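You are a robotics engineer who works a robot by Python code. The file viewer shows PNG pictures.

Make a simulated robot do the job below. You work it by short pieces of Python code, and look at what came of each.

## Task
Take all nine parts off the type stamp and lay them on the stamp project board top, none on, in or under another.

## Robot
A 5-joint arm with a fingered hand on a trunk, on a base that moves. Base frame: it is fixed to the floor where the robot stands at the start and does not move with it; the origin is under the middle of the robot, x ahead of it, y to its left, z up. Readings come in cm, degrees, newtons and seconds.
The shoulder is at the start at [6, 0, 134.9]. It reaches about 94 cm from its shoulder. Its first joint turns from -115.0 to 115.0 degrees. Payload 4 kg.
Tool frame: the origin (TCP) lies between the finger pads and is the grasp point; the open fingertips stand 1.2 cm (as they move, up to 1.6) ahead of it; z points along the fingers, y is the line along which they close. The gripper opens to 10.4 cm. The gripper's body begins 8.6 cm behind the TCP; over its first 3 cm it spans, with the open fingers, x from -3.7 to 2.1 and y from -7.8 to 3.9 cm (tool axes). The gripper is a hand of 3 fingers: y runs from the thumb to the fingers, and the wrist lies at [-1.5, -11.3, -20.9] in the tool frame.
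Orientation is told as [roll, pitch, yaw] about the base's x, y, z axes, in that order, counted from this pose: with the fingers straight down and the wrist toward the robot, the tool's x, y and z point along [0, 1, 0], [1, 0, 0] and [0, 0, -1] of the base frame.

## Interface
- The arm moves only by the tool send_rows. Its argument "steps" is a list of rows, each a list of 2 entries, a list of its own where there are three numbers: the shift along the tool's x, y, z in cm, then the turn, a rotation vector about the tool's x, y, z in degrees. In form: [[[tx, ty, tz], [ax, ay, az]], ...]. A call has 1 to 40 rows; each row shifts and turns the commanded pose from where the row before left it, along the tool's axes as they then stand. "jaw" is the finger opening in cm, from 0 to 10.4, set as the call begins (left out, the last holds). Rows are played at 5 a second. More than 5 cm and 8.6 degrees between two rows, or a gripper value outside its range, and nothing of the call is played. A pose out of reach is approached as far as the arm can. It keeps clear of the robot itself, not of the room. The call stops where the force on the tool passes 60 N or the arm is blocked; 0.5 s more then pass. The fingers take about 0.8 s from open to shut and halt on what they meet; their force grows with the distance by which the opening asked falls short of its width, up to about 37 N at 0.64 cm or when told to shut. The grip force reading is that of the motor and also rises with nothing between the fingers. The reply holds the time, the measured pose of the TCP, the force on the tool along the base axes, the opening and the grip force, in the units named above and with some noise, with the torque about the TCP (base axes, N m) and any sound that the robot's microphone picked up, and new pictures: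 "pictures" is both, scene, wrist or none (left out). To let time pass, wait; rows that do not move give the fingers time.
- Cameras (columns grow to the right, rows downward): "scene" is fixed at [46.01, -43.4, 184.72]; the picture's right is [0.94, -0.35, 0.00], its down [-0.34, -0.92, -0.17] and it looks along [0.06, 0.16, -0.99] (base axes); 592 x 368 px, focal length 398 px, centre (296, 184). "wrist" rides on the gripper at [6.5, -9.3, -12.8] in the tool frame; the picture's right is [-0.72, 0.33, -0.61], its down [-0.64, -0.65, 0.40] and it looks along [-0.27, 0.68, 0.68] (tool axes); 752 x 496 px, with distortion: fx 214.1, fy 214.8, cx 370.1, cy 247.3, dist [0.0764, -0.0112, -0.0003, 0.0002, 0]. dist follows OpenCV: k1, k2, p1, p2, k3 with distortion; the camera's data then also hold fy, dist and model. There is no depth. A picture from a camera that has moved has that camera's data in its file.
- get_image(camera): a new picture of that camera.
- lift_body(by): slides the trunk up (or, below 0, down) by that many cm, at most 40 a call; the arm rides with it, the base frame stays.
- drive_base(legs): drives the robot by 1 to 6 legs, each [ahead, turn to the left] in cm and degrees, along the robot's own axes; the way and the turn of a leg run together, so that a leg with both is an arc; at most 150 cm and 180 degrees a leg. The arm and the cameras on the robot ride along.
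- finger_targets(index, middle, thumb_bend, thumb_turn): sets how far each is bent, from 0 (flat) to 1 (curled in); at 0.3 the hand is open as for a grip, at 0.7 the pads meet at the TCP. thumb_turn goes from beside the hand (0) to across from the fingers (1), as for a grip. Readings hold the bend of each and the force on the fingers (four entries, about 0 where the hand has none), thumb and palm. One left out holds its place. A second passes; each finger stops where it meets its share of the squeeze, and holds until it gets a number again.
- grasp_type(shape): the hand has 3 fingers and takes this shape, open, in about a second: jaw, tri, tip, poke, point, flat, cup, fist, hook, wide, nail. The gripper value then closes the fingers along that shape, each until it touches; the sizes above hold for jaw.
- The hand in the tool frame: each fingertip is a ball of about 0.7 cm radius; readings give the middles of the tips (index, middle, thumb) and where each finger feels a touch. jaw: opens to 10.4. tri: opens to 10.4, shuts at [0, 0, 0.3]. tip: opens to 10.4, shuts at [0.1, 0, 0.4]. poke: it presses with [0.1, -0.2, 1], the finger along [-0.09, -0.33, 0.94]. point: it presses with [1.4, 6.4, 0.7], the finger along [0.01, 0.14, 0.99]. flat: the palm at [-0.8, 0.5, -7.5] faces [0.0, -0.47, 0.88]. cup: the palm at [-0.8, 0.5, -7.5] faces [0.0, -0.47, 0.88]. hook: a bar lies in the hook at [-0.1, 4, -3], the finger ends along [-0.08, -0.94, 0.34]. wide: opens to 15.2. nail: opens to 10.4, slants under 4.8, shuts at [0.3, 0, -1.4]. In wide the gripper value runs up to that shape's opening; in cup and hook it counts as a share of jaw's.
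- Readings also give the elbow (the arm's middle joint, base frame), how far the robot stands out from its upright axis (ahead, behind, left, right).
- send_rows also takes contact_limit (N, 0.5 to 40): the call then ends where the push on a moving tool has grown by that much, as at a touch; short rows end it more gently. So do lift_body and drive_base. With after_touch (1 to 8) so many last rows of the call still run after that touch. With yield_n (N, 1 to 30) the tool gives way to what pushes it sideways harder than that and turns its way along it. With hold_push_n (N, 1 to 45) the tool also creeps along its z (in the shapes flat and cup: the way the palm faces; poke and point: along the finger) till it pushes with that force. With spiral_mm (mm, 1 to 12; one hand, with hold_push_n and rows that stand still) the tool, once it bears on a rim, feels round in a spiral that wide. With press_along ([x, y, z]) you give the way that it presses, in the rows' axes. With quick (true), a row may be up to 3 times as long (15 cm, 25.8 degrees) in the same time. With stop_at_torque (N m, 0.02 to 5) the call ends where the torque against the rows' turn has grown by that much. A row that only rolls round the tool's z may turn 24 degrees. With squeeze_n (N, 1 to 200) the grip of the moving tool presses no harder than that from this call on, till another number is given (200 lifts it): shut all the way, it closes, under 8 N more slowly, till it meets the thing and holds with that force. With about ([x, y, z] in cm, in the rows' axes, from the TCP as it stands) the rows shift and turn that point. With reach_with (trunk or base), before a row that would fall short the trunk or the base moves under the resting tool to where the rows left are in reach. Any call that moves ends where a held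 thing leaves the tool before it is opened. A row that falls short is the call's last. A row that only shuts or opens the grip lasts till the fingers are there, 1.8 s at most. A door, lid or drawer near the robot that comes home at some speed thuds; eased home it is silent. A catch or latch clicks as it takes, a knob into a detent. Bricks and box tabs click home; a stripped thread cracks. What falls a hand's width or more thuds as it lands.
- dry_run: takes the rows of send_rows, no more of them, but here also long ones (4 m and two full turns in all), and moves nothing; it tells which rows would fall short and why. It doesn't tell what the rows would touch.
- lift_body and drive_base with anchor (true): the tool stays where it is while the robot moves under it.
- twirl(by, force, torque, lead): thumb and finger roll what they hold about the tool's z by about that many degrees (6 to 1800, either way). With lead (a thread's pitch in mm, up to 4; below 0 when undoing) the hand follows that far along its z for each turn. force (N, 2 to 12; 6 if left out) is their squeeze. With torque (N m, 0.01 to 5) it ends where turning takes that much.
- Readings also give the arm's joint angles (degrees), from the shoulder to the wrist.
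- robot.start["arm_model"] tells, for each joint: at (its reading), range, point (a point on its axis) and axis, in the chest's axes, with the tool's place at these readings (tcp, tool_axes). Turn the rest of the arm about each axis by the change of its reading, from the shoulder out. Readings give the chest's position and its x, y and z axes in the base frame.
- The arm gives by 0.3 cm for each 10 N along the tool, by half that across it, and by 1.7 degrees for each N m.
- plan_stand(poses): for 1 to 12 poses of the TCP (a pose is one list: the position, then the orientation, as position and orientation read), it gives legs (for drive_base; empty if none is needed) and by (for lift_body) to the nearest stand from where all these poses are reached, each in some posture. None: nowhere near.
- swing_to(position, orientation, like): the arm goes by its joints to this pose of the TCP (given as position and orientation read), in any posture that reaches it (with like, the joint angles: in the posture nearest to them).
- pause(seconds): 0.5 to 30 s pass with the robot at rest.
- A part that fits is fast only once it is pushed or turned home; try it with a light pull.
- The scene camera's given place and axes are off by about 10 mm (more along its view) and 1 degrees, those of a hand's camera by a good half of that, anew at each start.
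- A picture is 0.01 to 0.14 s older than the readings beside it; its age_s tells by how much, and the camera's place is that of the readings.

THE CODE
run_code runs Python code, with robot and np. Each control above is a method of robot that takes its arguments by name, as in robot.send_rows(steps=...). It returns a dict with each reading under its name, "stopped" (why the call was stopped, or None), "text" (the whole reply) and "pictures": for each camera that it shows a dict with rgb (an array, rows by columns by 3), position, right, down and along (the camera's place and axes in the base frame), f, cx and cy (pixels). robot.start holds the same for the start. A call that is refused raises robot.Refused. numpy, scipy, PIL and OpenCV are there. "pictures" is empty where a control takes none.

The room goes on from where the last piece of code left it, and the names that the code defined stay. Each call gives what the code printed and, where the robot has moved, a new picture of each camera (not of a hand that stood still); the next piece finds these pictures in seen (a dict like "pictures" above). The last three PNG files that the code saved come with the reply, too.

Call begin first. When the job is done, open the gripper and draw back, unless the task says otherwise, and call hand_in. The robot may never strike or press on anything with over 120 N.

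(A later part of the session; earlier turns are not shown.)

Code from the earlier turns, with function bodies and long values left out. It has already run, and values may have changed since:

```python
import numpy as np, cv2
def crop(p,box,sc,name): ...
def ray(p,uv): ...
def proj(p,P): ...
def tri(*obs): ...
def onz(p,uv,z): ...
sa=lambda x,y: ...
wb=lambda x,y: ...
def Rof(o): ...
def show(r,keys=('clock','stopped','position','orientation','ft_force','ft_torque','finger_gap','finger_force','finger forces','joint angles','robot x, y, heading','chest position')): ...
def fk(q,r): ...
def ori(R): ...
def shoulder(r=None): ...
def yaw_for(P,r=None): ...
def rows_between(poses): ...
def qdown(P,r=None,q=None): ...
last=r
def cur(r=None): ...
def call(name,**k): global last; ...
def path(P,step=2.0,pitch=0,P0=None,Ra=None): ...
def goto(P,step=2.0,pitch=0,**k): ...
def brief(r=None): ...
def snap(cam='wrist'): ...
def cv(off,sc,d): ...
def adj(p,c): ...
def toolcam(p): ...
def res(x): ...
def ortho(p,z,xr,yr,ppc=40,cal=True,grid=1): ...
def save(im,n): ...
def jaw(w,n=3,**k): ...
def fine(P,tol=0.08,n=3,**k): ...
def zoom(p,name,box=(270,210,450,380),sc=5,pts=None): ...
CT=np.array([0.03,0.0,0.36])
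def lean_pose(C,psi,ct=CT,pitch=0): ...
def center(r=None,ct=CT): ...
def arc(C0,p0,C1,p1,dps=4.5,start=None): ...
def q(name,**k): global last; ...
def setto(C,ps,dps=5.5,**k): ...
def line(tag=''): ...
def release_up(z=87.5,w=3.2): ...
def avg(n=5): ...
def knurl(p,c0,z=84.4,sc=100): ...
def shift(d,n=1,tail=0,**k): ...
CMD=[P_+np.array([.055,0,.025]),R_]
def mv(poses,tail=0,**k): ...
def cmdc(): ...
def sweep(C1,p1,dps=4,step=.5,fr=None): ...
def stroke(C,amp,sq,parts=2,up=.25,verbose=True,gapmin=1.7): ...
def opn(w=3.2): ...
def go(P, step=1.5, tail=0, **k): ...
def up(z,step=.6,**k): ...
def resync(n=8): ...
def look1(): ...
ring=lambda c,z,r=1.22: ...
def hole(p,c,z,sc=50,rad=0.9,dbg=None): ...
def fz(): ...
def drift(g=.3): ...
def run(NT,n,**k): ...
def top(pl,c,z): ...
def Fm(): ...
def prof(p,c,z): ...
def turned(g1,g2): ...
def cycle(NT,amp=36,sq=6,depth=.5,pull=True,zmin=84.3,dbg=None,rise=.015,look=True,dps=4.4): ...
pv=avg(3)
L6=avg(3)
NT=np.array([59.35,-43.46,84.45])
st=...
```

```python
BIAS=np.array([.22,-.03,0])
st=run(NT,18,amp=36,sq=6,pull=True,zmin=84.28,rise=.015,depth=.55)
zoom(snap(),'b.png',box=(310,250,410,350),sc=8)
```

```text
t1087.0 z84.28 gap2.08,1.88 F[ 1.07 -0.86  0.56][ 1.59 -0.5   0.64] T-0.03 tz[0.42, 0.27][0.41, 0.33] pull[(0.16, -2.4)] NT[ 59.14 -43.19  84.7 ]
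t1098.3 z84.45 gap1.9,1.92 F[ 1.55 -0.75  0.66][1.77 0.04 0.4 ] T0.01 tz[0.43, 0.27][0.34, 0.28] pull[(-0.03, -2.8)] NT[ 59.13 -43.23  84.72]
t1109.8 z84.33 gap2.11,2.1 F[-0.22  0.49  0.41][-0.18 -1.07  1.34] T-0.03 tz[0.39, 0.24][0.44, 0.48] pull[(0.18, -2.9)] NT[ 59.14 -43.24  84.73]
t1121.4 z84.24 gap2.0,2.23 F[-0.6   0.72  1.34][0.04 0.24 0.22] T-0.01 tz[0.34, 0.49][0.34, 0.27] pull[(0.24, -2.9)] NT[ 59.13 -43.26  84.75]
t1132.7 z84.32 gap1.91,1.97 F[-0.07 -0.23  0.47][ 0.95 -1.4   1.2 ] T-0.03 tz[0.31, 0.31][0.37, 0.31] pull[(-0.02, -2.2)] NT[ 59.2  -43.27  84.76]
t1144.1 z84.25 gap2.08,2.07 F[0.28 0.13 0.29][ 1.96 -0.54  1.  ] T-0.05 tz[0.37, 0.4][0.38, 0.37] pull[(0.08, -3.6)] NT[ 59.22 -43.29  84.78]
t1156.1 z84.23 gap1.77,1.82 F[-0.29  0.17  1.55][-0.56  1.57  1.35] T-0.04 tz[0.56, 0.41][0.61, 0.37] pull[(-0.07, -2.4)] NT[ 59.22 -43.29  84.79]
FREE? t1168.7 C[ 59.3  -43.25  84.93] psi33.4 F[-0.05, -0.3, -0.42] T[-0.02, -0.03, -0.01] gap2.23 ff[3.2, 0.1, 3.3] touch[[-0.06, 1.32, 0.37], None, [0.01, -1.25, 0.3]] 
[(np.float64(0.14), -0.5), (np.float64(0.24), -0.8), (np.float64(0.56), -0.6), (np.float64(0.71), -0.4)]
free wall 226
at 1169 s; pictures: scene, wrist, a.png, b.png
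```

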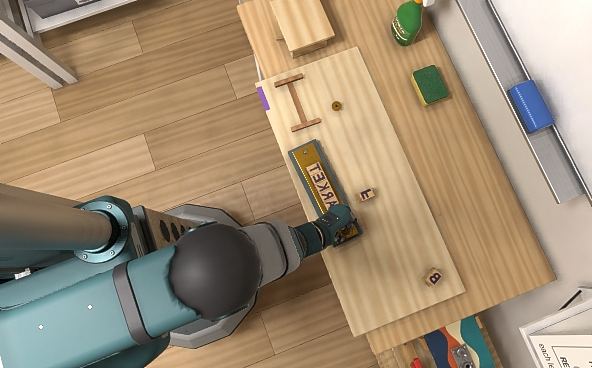

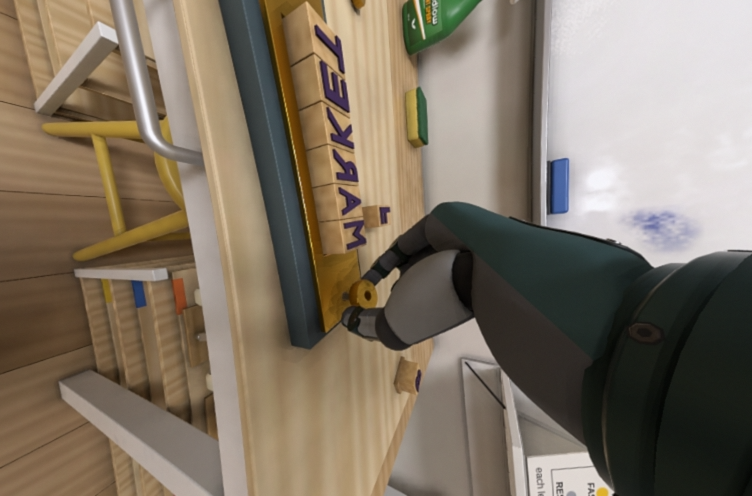

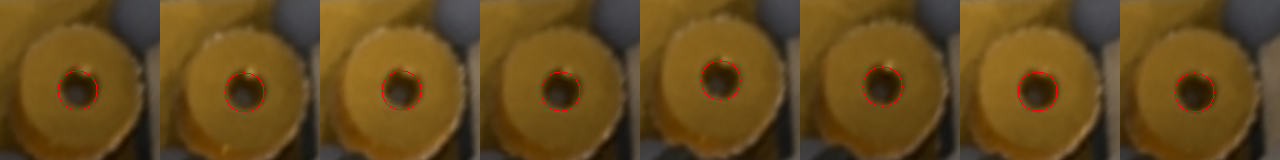

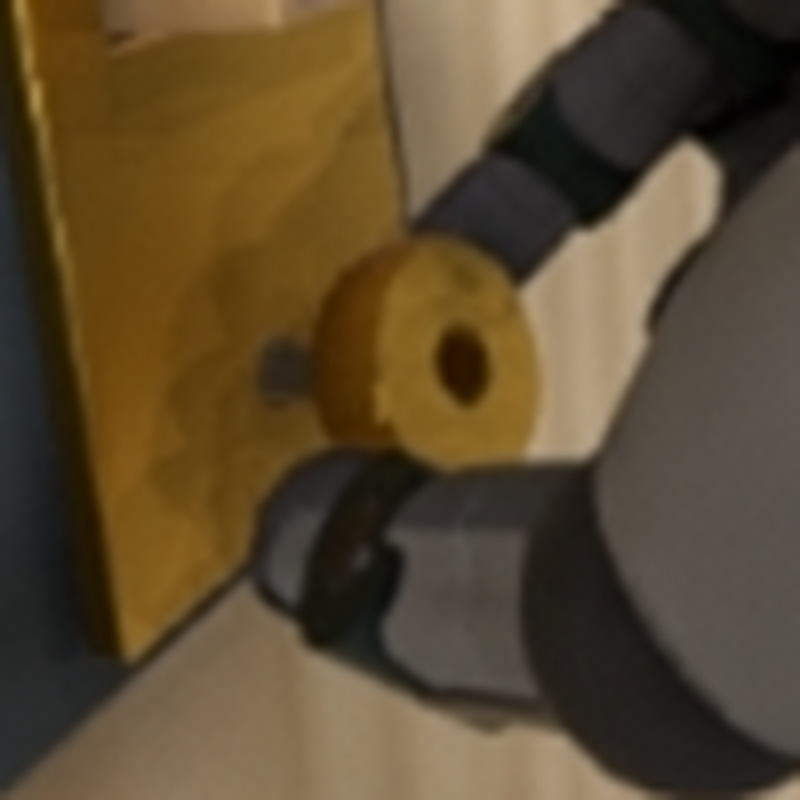

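```python
up(CMD[0][2]+3,step=.3,tail=2,jaw=0,squeeze_n=7);line()
C,ps=cmdc();mv(sweep(C,yaw_for(C),dps=4),tail=1)
go((66,-62.5,87),step=1.2,tail=2);line();drift(.7)
pa=snap()
C,ps=cmdc();mv(sweep(C-[0,0,4],ps+10,step=.8),tail=1);line()
up(81.8,step=.12,contact_limit=2.5);line('touch')
pb=snap()
save(np.hstack([zoom(p,None,box=(320,255,410,345),sc=7) for p in (pa,pb)]),'a.png')
```

```text
t1171.2 C[ 59.04 -43.33  87.93] psi33.4 F[-0.36, 0.3, -0.15] T[0.01, 0.02, -0.03] gap2.23 ff[3.2, 0.1, 3.1] touch[[0.03, 1.31, 0.32], None, [0.1, -1.36, 0.34]] 
 t1177.5 C[ 66.04 -62.42  86.68] psi-19.3 F[-0.25, 0.05, -0.44] T[0.04, 0.0, 0.01] gap2.23 ff[3.1, 0.1, 3.3] touch[[0.0, 1.32, 0.41], None, [0.04, -1.28, 0.33]] 
 t1179.0 C[ 66.04 -62.44  82.53] psi-9.1 F[-0.3, 0.0, -0.4] T[0.03, -0.01, -0.04] gap2.23 ff[3.3, 0.0, 3.2] touch[[0.05, 1.38, 0.33], None, [0.0, -1.24, 0.31]] 
touch t1181.1 C[ 66.12 -62.53  81.66] psi-9.1 F[-0.7, -0.1, 1.1] T[0.03, -0.04, 0.0] gap2.23 ff[3.7, 0.0, 4.4] touch[[-0.02, 1.25, 0.45], None, [0.11, -1.49, 0.59]] stopped in row 8: the force on the tool changed by as much as was aske
at 1181 s; pictures: scene, wrist, a.png
```

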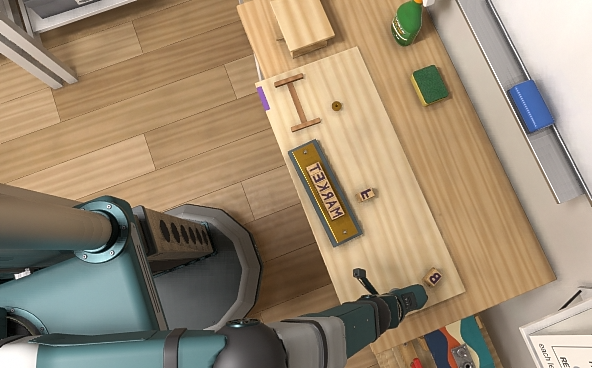

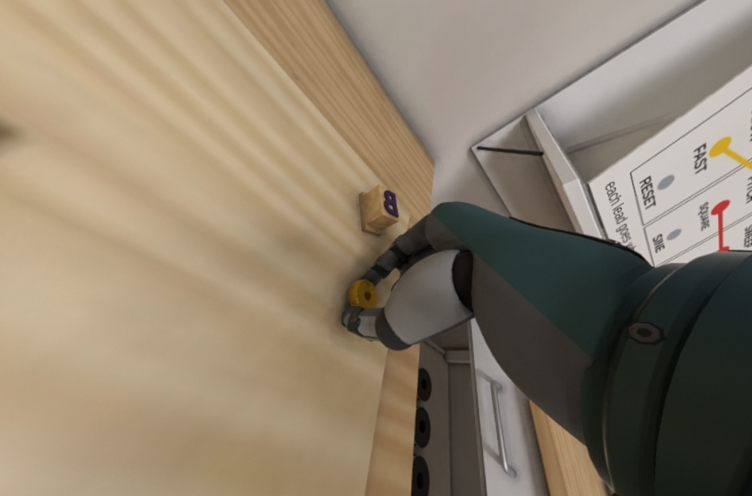

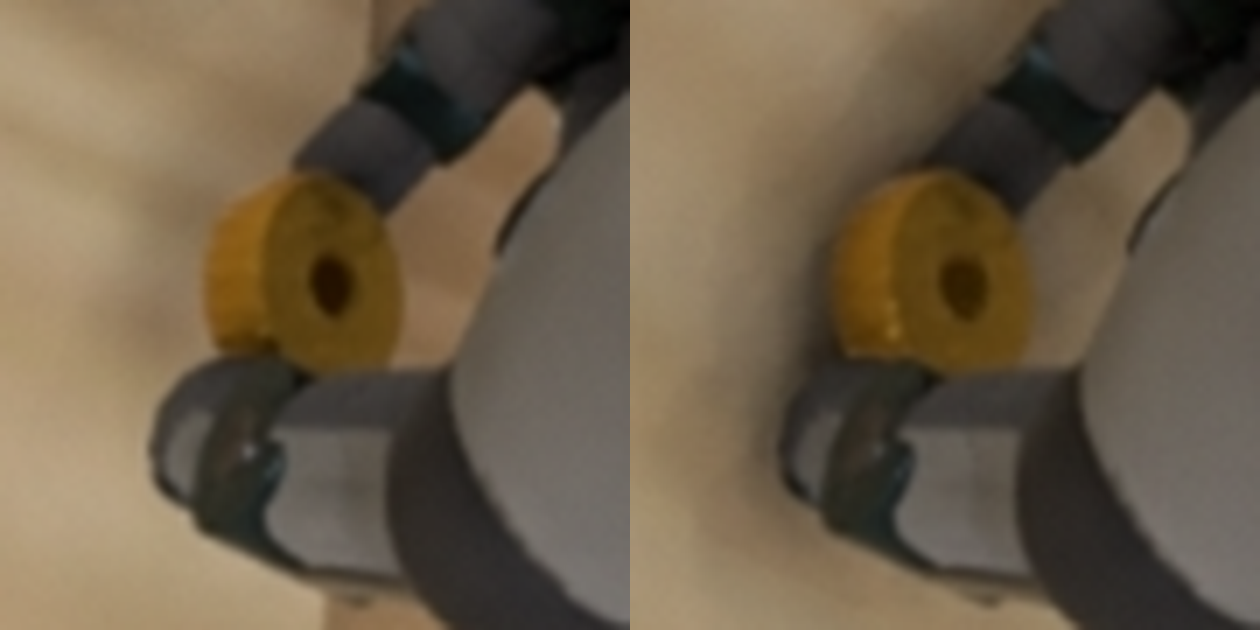

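```python
mv([],tail=3,jaw=3.6);line('open')
up(88,step=.7,tail=2);line();drift(.8)
zoom(snap(),'a.png',box=(280,230,420,350),sc=6)
q('lift_body',by=3);CMD[:]=cur()
go((58,-46,90),step=2,tail=3);V1=avg(3)
go((66,-39,89),step=2,tail=3);V2=avg(3)
go((51,-38,88),step=2,tail=3);V3=avg(3)
C,ps=cmdc();mv(sweep(C+[0,0,-1],ps+34,dps=5),tail=3);V4=avg(3)
save(np.vstack([ortho(p,83.3,(53,64),(-47,-17),36) for p in (V1,V2,V3)]),'b.png')
crop(V4,(200,60,420,400),4,'c.png')
```

```text
open t1182.8 C[ 66.12 -62.52  81.63] psi-9.1 F[-0.09, -0.26, 0.99] T[0.02, 0.0, -0.03] gap3.53 ff[1.0, 0.1, 0.4] touch[[0.4, 2.52, 1.24], None, [0.44, -2.55, 1.16]] 
 t1185.2 C[ 65.98 -62.41  87.74] psi-9.1 F[0.02, 0.24, 0.1] T[0.03, 0.0, -0.01] gap3.56 ff[0.0, 0.0, 0.1] touchNone
at 1195 s; pictures: scene, wrist, a.png, b.png, c.png
```

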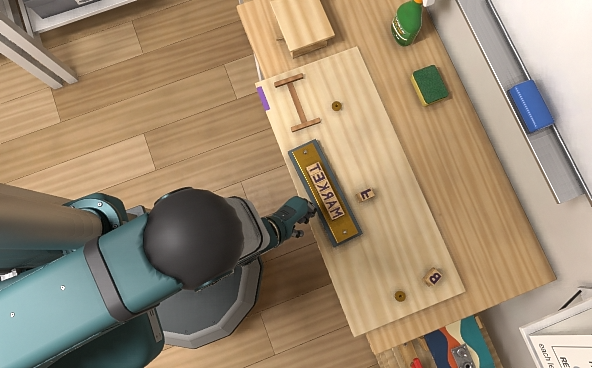

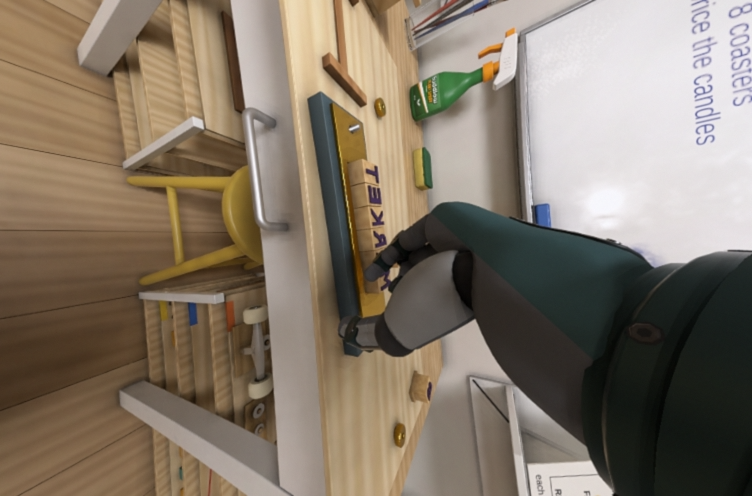

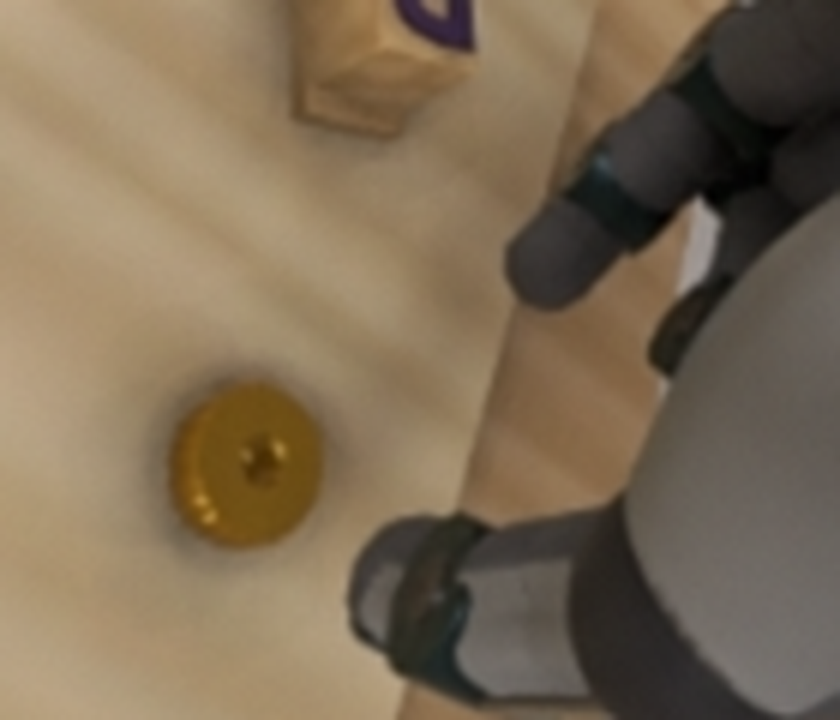

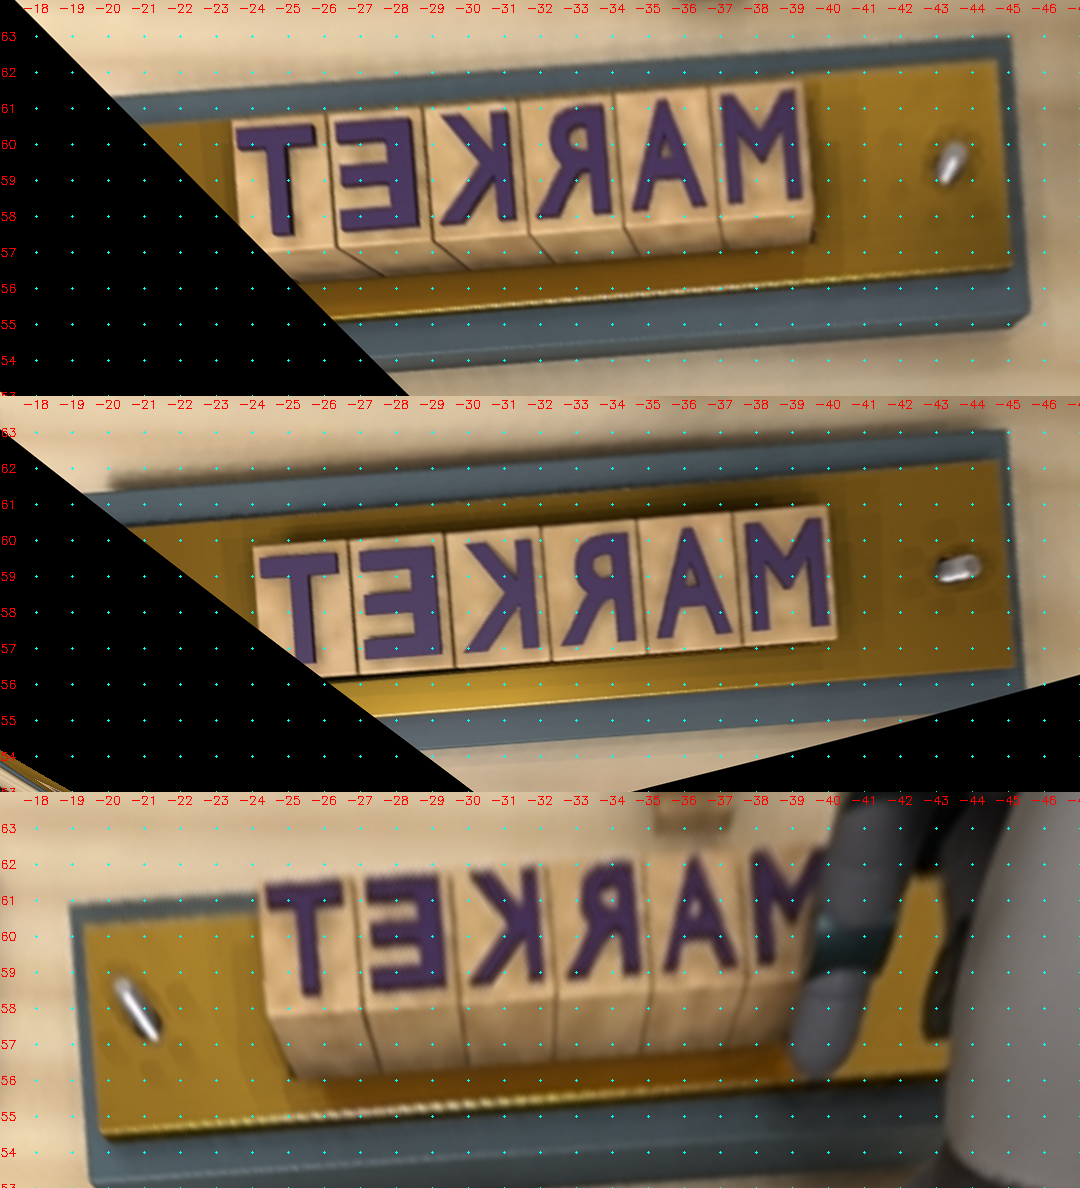

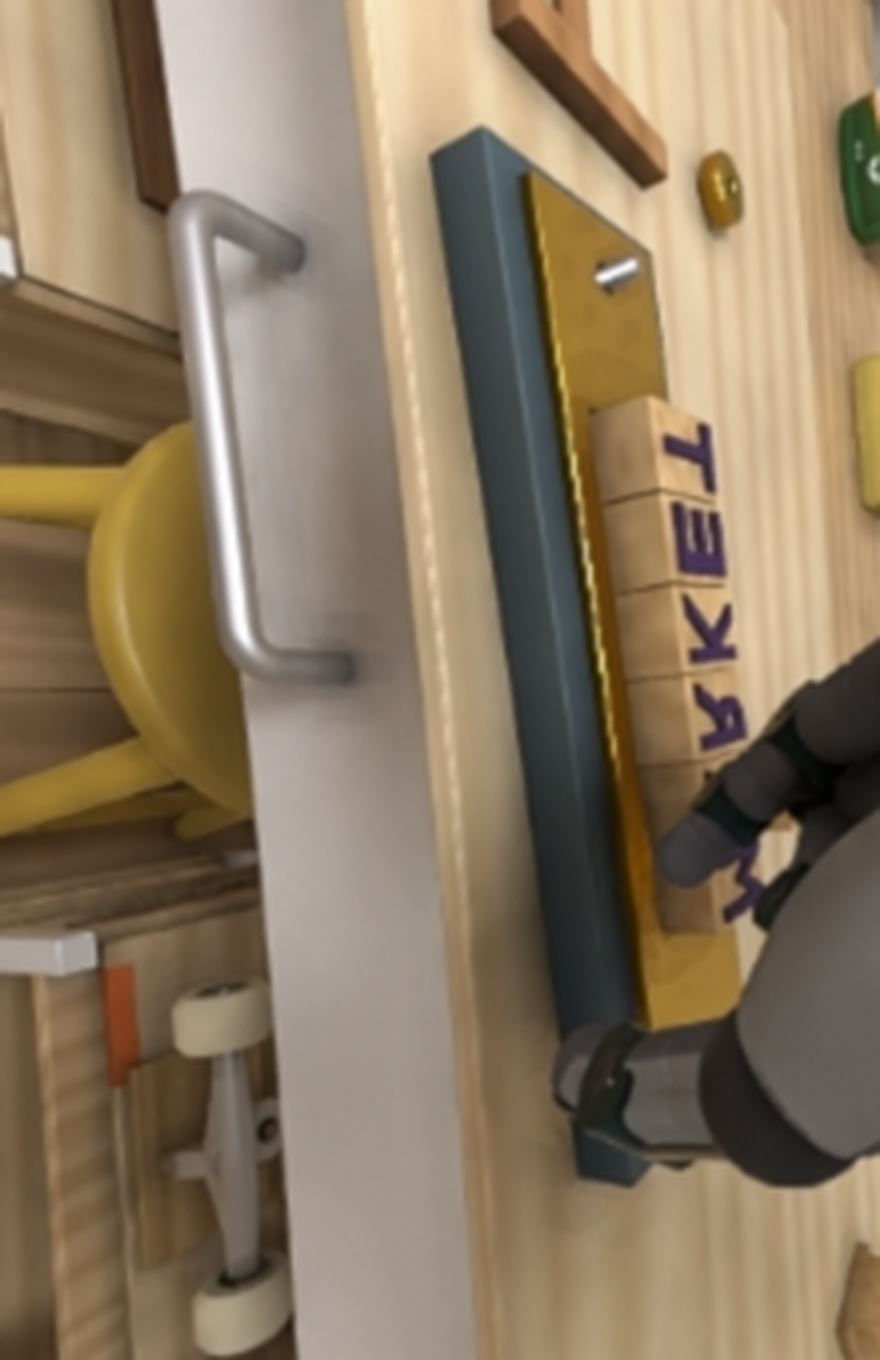

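```python
go((56,-38,92),step=2,tail=1)
PC=np.array([58.25,-32.15]);PY=4.3
def align(P,yaw,tol=.5):
    for i in range(3):
        S=shoulder();d=np.array(P[:2])-S[:2];rr=np.linalg.norm(d)
        want=P[1]-np.tan(np.radians(yaw)+np.arcsin(1.5/rr))*d[0]
        ahead=S[1]-want
        if abs(ahead)<tol:break
        q('drive_base',legs=[[float(ahead),0]]);CMD[:]=cur()
        if last['stopped']:print(last['stopped']);break
    print('yaw there',yaw_for(P),last['robot x, y, heading'])
align(PC,PY)
q('grasp_type',shape='nail');CT[:]=0
go((69.5,-26,88),step=2);print(resync(6))
for w in (6.6,6.1,5.7):
    mv([],tail=4,jaw=w);go((69.5,-26,83),step=1,tail=1)
    up(80.3,step=.15,contact_limit=3)
    mv([],tail=4,hold_push_n=5)
    print(w,last['finger_gap'],last['position'],last['fingertips'],last.get('touch'),last['finger forces'],Fm())
    if w==6.1: zoom(snap(),'a.png',box=(300,230,420,380),sc=6)
    up(84,step=.7)
go((66,-28,89),tail=1)
```

```text
yaw there 4.198624926357639 [3.68, -31.48, -90.6]
[-0.13  0.18  0.06]
6.6 6.91 [69.63, -26.09, 82.01] [[0.01, 3.11, -0.01], [-0.88, -0.33, -5.8], [0.11, -3.32, 0.08]] [None, None, [0.51, -3.52, 1.06]] [0.0, 0.0, 0.0, 0.0, 4.6, 0.0] [ 0.16 -0.04  3.77]
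6.1 6.04 [69.42, -26.0, 81.32] [[-0.16, 3.8, -0.44], [-0.87, -0.45, -4.74], [0.03, -3.88, -0.51]] [None, None, [-0.33, -3.78, 0.42]] [0.0, 0.0, 0.0, 0.0, 3.8, 0.0] [-0.04  0.31  3.98]
5.7 5.65 [69.65, -26.07, 81.01] [[-0.06, 3.46, -0.67], [-0.87, -0.45, -4.74], [0.0, -3.7, -0.97]] [[0.44, 3.32, 0.11], None, [-0.5, -3.41, 0.09]] [1.2, 0.0, 0.0, 0.0, 3.4, 0.0] [-0.5   0.48  3.49]
at 1232 s; pictures: scene, wrist, a.png
```

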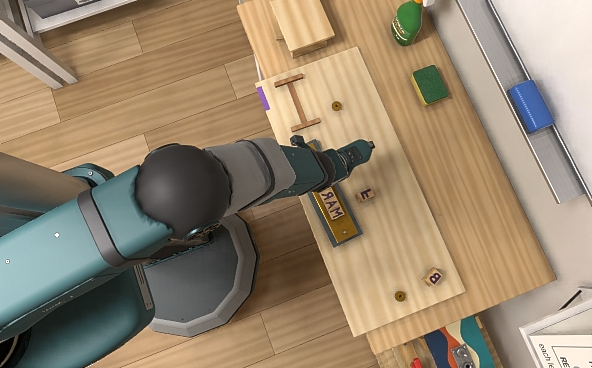

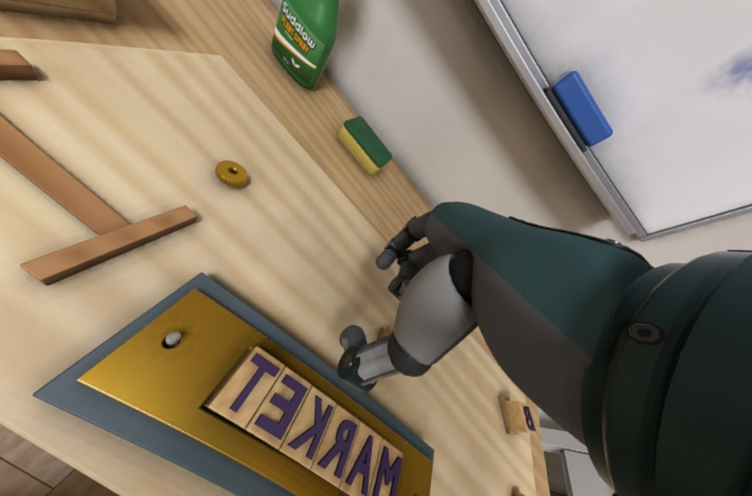

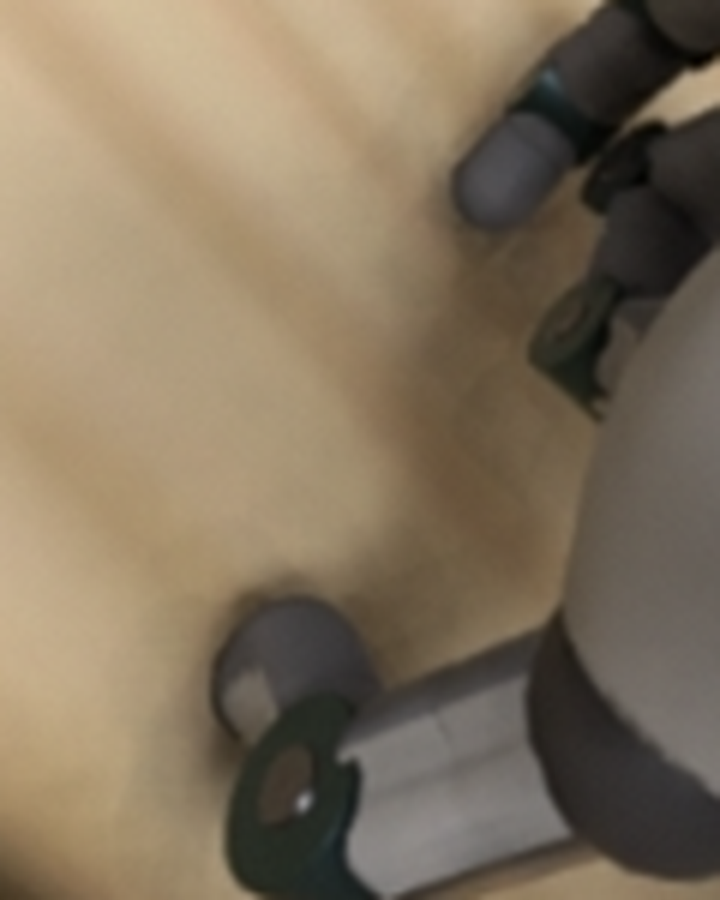

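```python
mv([],tail=4,jaw=5.85)
go((*PC,88));print(resync(6))
go((*PC,86.5),tail=3);p=avg(3);print(cur()[0],last['orientation'],last['fingertips'])
def rect(c,yaw,hx,hy,z,n=9):
    c_,s_=np.cos(np.radians(yaw)),np.sin(np.radians(yaw));pts=[]
    for t in np.linspace(-1,1,n):
        pts+=[(hx,hy*t),(-hx,hy*t)]
    pts+=[(0,hy),(0,-hy)]
    return [[c[0]+c_*a-s_*b,c[1]+s_*a+c_*b,z] for a,b in pts]
zoom(p,'a.png',box=(150,190,450,440),sc=4,pts=rect(PC,PY,2.88,12.8,83.3,17)+rect(PC,PY,1.7,7.2,85.1,7))
```

```text
[-0.17  0.01 -0.25]
[ 58.34 -32.22  86.37] [0.0, 0.2, 4.2] [[0.01, 3.66, -0.57], [-0.87, -0.45, -4.74], [-0.01, -3.75, -0.68]]
at 1240 s; pictures: scene, wrist, a.png
```

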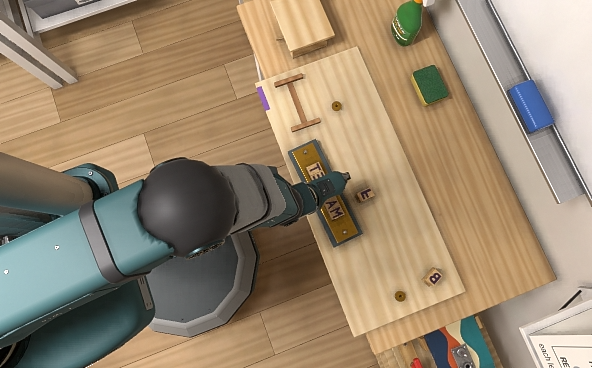

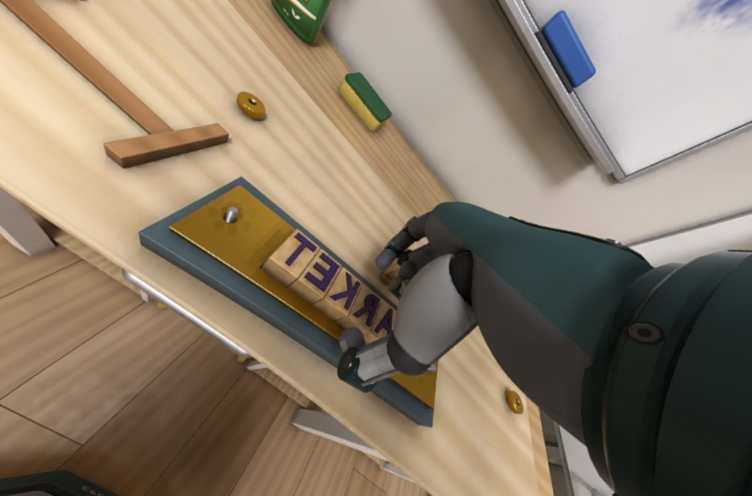

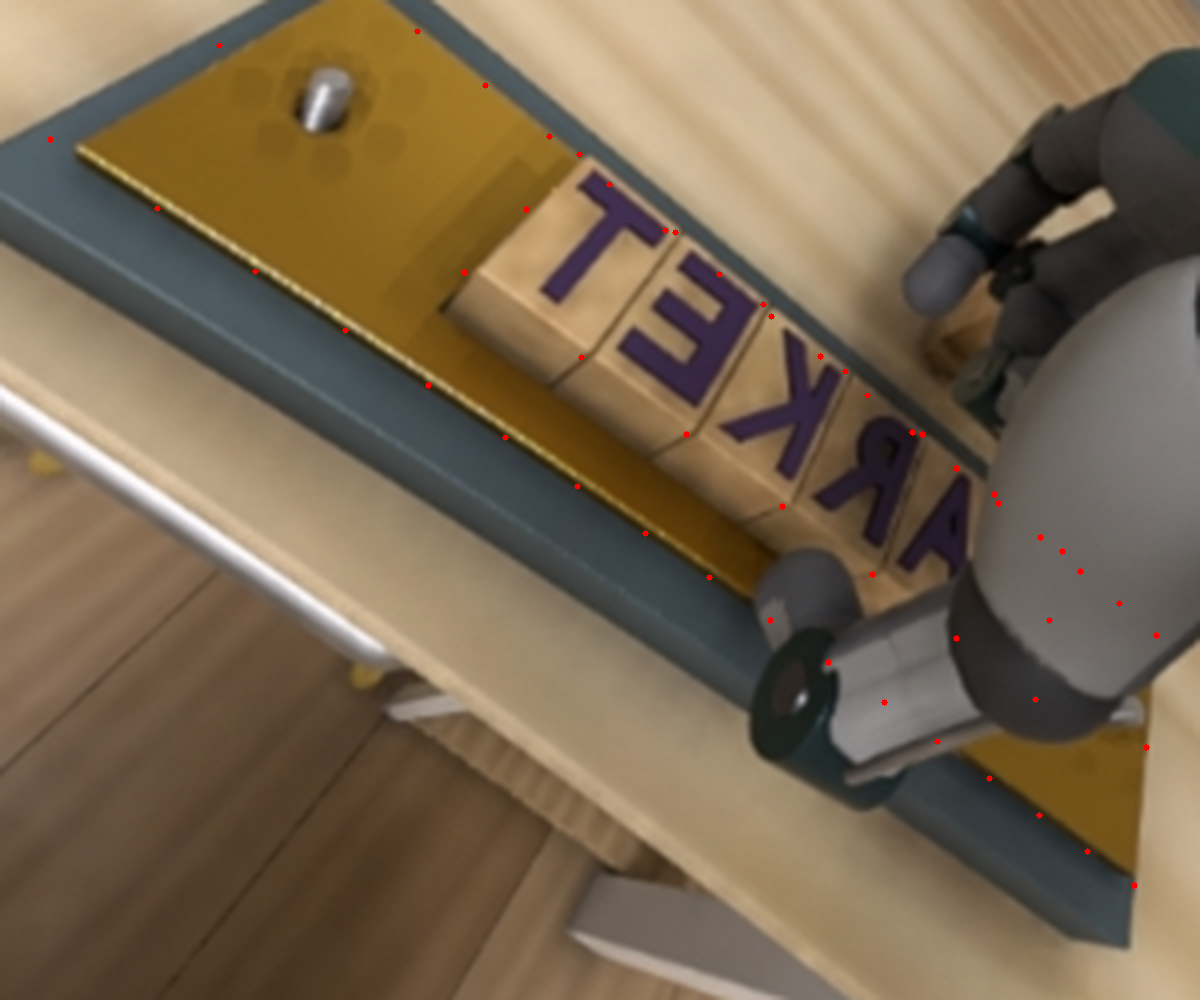

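```python
PC=np.array([58.27,-32.2])
go((*PC,84.4),step=.6,tail=2);line()
up(82.5,step=.12,contact_limit=3);line('touch')
mv([],tail=4,hold_push_n=4);line('press');print(last['fingertips'],last['finger forces'])
zoom(snap(),'a.png',box=(280,220,430,400),sc=5)
```

```text
t1241.6 C[ 58.31 -32.25  84.5 ] psi4.2 F[-0.22, 0.14, -0.4] T[0.04, 0.0, -0.01] gap5.81 ff[0.0, 0.0, 0.0] touchNone 
touch t1244.9 C[ 58.32 -32.13  83.1 ] psi4.3 F[-0.4, 0.4, 1.6] T[-0.04, -0.05, -0.04] gap5.81 ff[0.1, 1.5, 0.0] touch[None, [-1.15, 1.66, -2.28], None] stopped in row 14: the force on the tool changed by as much as was ask
press t1246.0 C[ 58.33 -32.15  83.08] psi4.3 F[-0.02, 0.53, 3.22] T[0.0, -0.05, -0.02] gap5.81 ff[0.5, 1.9, 0.4] touch[[0.31, 3.55, 0.24], [-1.09, 1.58, -2.27], [-0.41, -3.5, 0.24]] 
[[0.01, 3.66, -0.57], [-0.79, -0.37, -4.67], [-0.01, -3.75, -0.68]] [0.5, 1.9, 0.0, 0.0, 0.4, 0.1]
at 1246 s; pictures: scene, wrist, a.png
```

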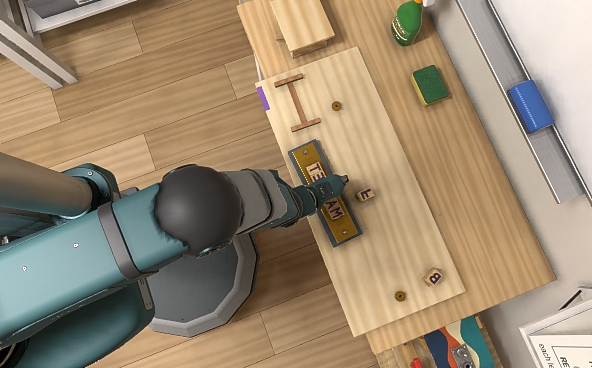

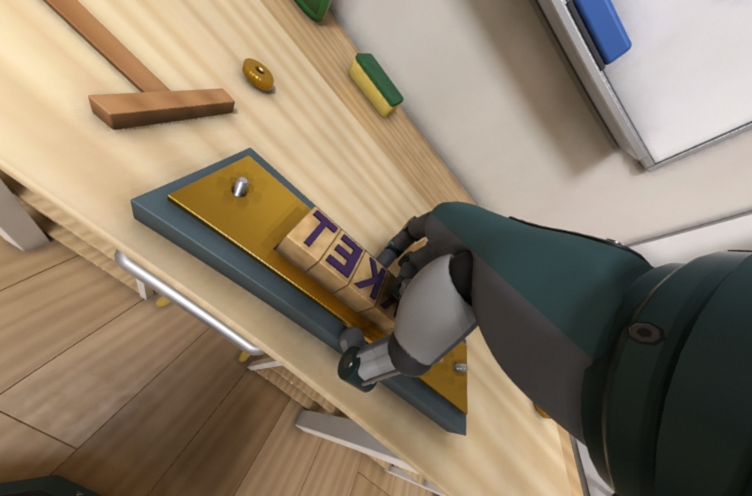

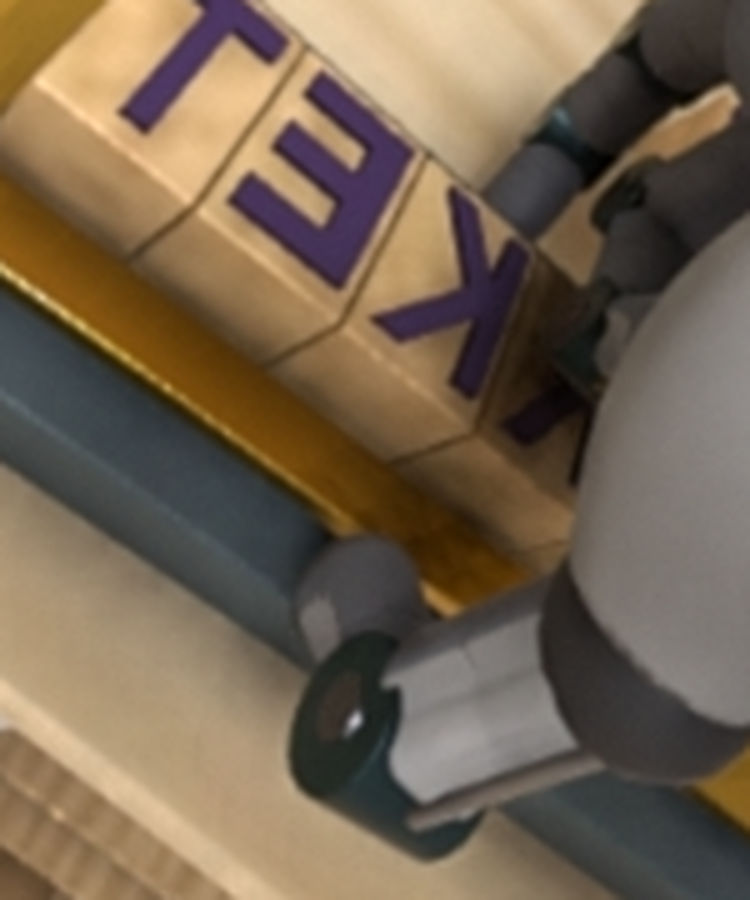

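```python
mv([],tail=4,jaw=5.35,hold_push_n=6,squeeze_n=6);line('5.35');print(last['fingertips'],last['finger forces'])
mv([],tail=5,hold_push_n=7);line('press');print(last['fingertips'],last['finger forces'])
zoom(snap(),'a.png',box=(280,220,430,400),sc=5)
```

```text
5.35 t1247.9 C[ 58.35 -32.18  82.76] psi4.1 F[0.98, -0.45, 4.83] T[-0.02, -0.06, 0.01] gap5.54 ff[4.2, 0.7, 2.9] touch[[0.07, 3.01, -0.47], [-1.13, 1.53, -2.49], [-0.04, -2.81, -0.53]] 
[[-0.02, 3.45, -0.76], [-0.93, -0.23, -5.58], [0.05, -3.39, -1.03]] [4.2, 0.7, 0.0, 0.0, 2.9, 0.1]
press t1249.1 C[ 58.37 -32.17  82.73] psi4.1 F[0.47, -0.58, 6.07] T[-0.01, -0.05, -0.01] gap5.52 ff[4.5, 2.8, 3.8] touch[[-0.01, 3.08, -0.53], [-1.07, 1.51, -2.58], [0.03, -2.9, -0.61]] 
[[-0.1, 3.31, -0.94], [-0.93, -0.23, -5.58], [0.05, -3.39, -1.03]] [4.5, 2.8, 0.0, 0.1, 3.8, 0.1]
at 1249 s; pictures: scene, wrist, a.png
```

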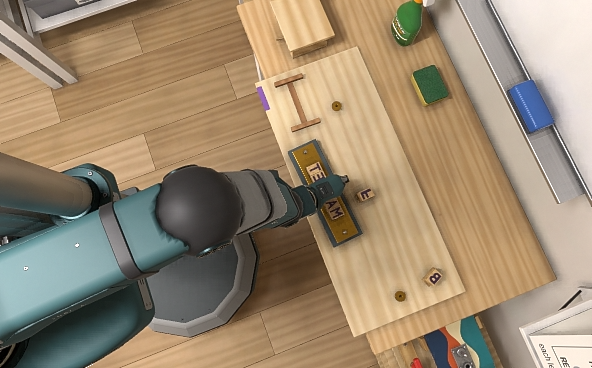

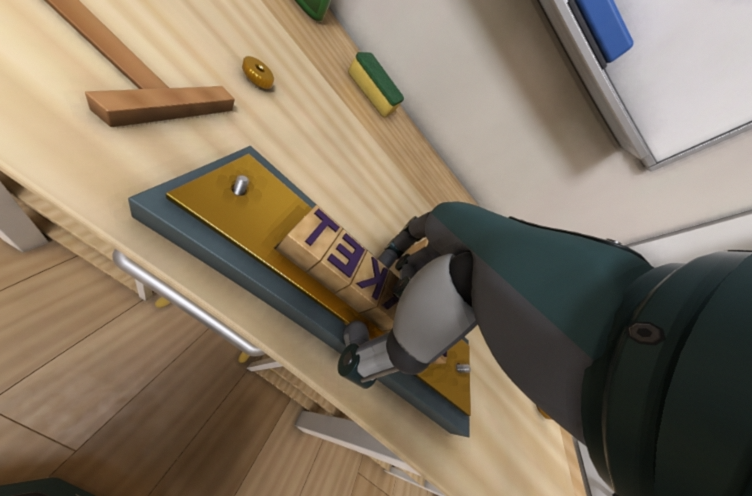

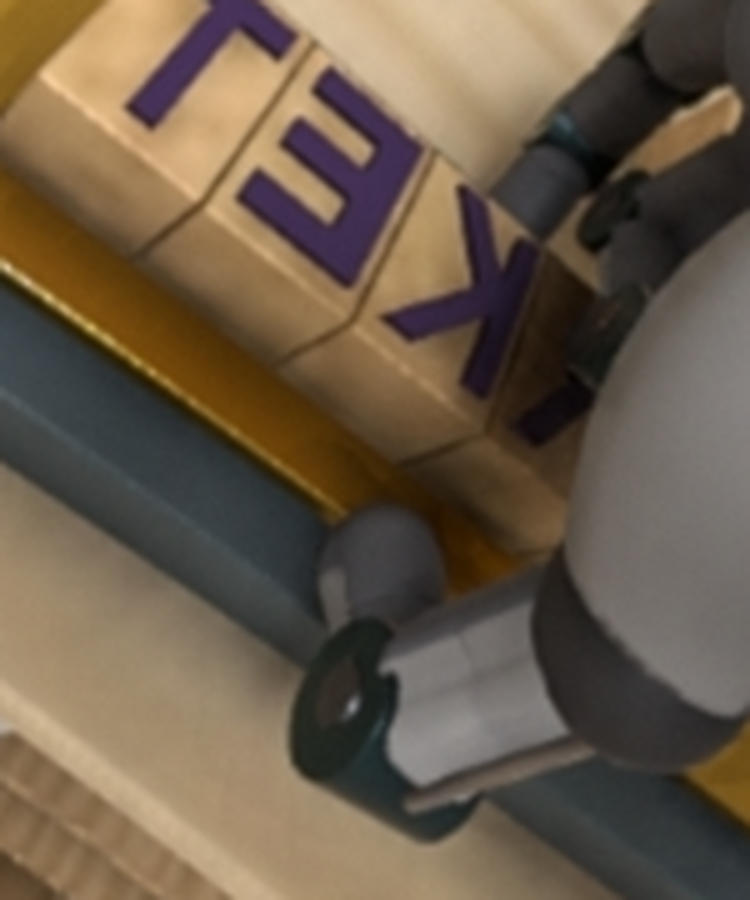

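```python
mv([],tail=5,jaw=0,hold_push_n=8,squeeze_n=10);line('shut');print(last['fingertips'],last['finger forces'])
pa=snap()
for k in range(3):
    up(CMD[0][2]+.25,step=.13,tail=2);line('lift')
    if last['stopped']:break
pb=snap()
save(np.hstack([zoom(p,None,box=(150,140,420,400),sc=3) for p in (pa,pb)]),'a.png')
```

```text
shut t1250.3 C[ 58.4  -32.19  82.73] psi4.2 F[0.09, 0.13, 7.92] T[-0.02, -0.08, 0.01] gap5.5 ff[3.2, 4.6, 3.5] touch[[0.0, 2.98, -0.57], [-1.11, 1.46, -2.49], [-0.04, -2.91, -0.55]] 
[[-0.1, 3.31, -0.94], [-0.91, -0.38, -5.48], [0.05, -3.39, -1.03]] [3.2, 4.6, 0.0, 0.1, 3.5, 0.0]
lift t1251.2 C[ 58.35 -32.19  82.79] psi4.1 F[0.46, 0.57, 4.01] T[0.01, -0.02, -0.01] gap5.49 ff[3.2, 0.8, 2.2] touch[[0.05, 2.91, -0.53], [-1.09, 1.45, -2.48], [0.05, -2.9, -0.45]] 
lift t1252.1 C[ 58.44 -32.26  82.97] psi4.1 F[0.79, -0.58, 2.19] T[0.04, -0.01, -0.01] gap5.46 ff[3.6, 0.0, 1.9] touch[[-0.17, 2.97, -0.32], None, [-0.14, -2.77, -0.27]] 
lift t1253.2 C[ 58.45 -32.27  83.02] psi4.1 F[-0.18, 0.1, -2.9] T[0.03, 0.05, 0.0] gap5.41 ff[6.4, 0.0, 6.2] touch[[-0.5, 2.91, -0.28], None, [-0.3, -2.84, -0.22]]
at 1253 s; pictures: scene, wrist, a.png
```

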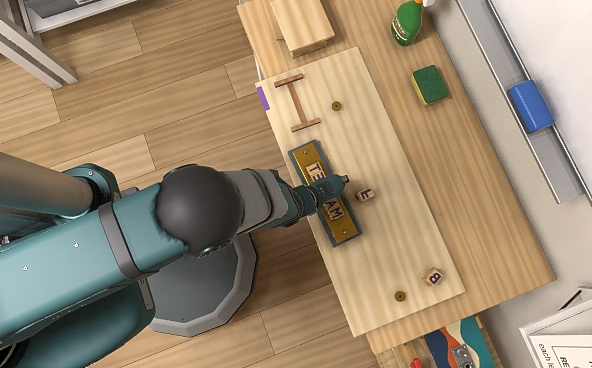

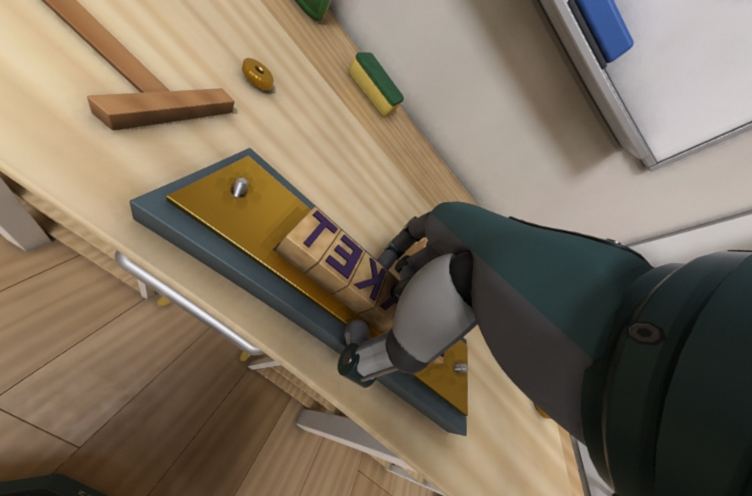

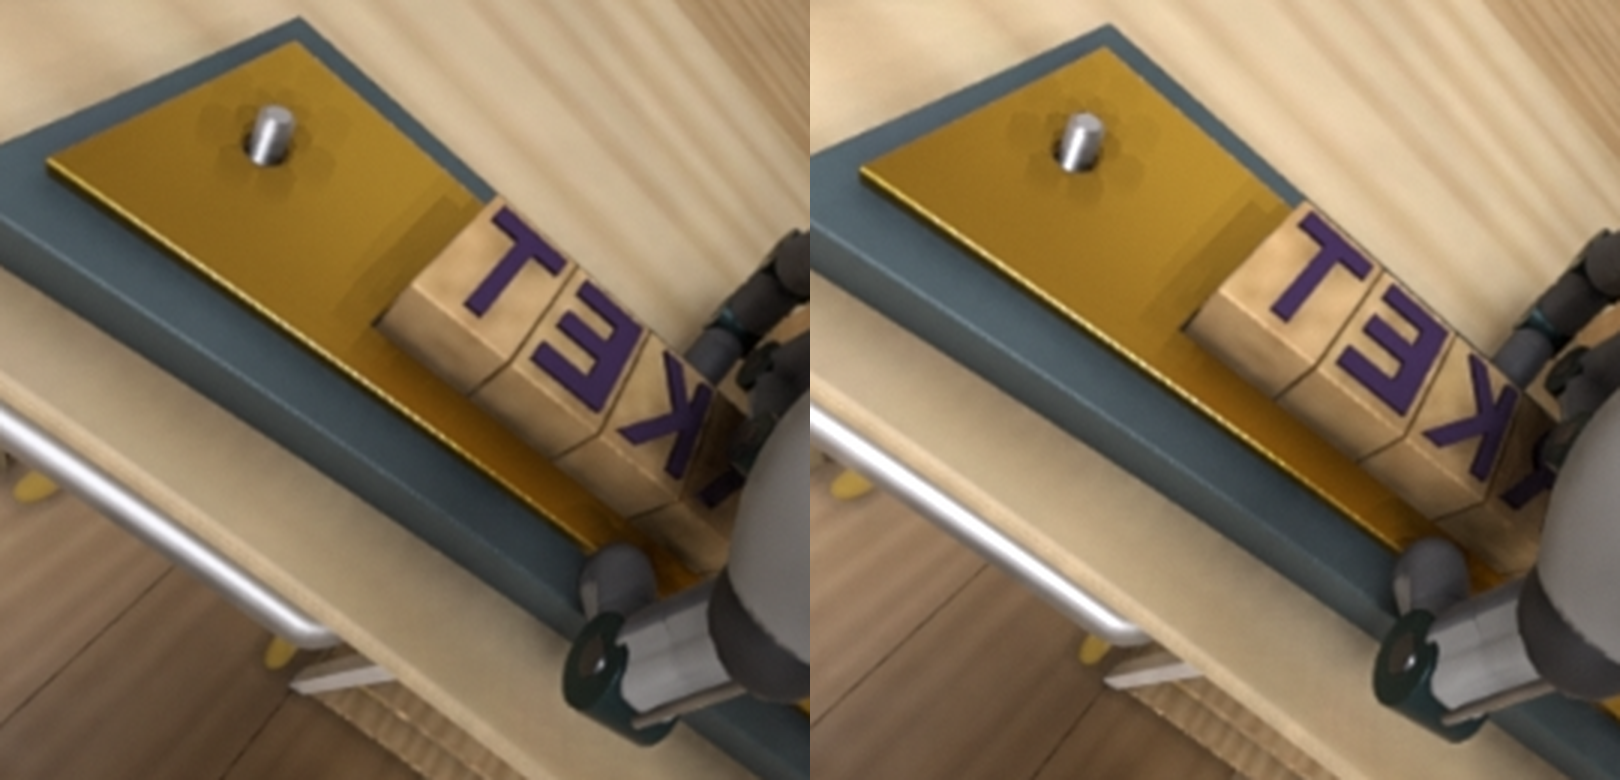

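```python
for k in range(3):
    up(CMD[0][2]+.2,step=.1,tail=3);line('lift')
    if last['stopped'] or fz()<-7:break
pc=snap();print(last['fingertips'],last['finger_force'])
save(np.hstack([zoom(p,None,box=(130,140,500,450),sc=2) for p in (pb,pc)]),'a.png')
```

```text
lift t1254.5 C[ 58.38 -32.16  83.22] psi4.1 F[0.16, 0.13, -3.4] T[-0.02, 0.03, 0.0] gap5.41 ff[6.3, 0.1, 6.1] touch[[-0.51, 2.89, -0.28], None, [-0.31, -2.88, -0.23]] 
lift t1255.8 C[ 58.27 -32.34  83.43] psi4.1 F[0.31, -0.17, -3.87] T[0.03, 0.01, 0.01] gap5.41 ff[6.4, 0.0, 6.3] touch[[-0.51, 2.94, -0.34], None, [-0.25, -2.95, -0.2]] 
lift t1257.7 C[ 58.38 -32.1   83.71] psi4.1 F[0.16, -0.16, -2.74] T[0.03, 0.0, -0.01] gap3.22 ff[6.5, 0.0, 6.2] touch[[-0.1, 1.81, -1.08], None, [-0.09, -1.6, -1.05]] stopped in row 6: the held thing left the tool; the commanded pose is 
[[0.25, 2.25, -1.39], [-0.91, -0.26, -5.8], [0.07, -2.25, -1.55]] 10.1
at 1258 s; pictures: scene, wrist, a.png
```

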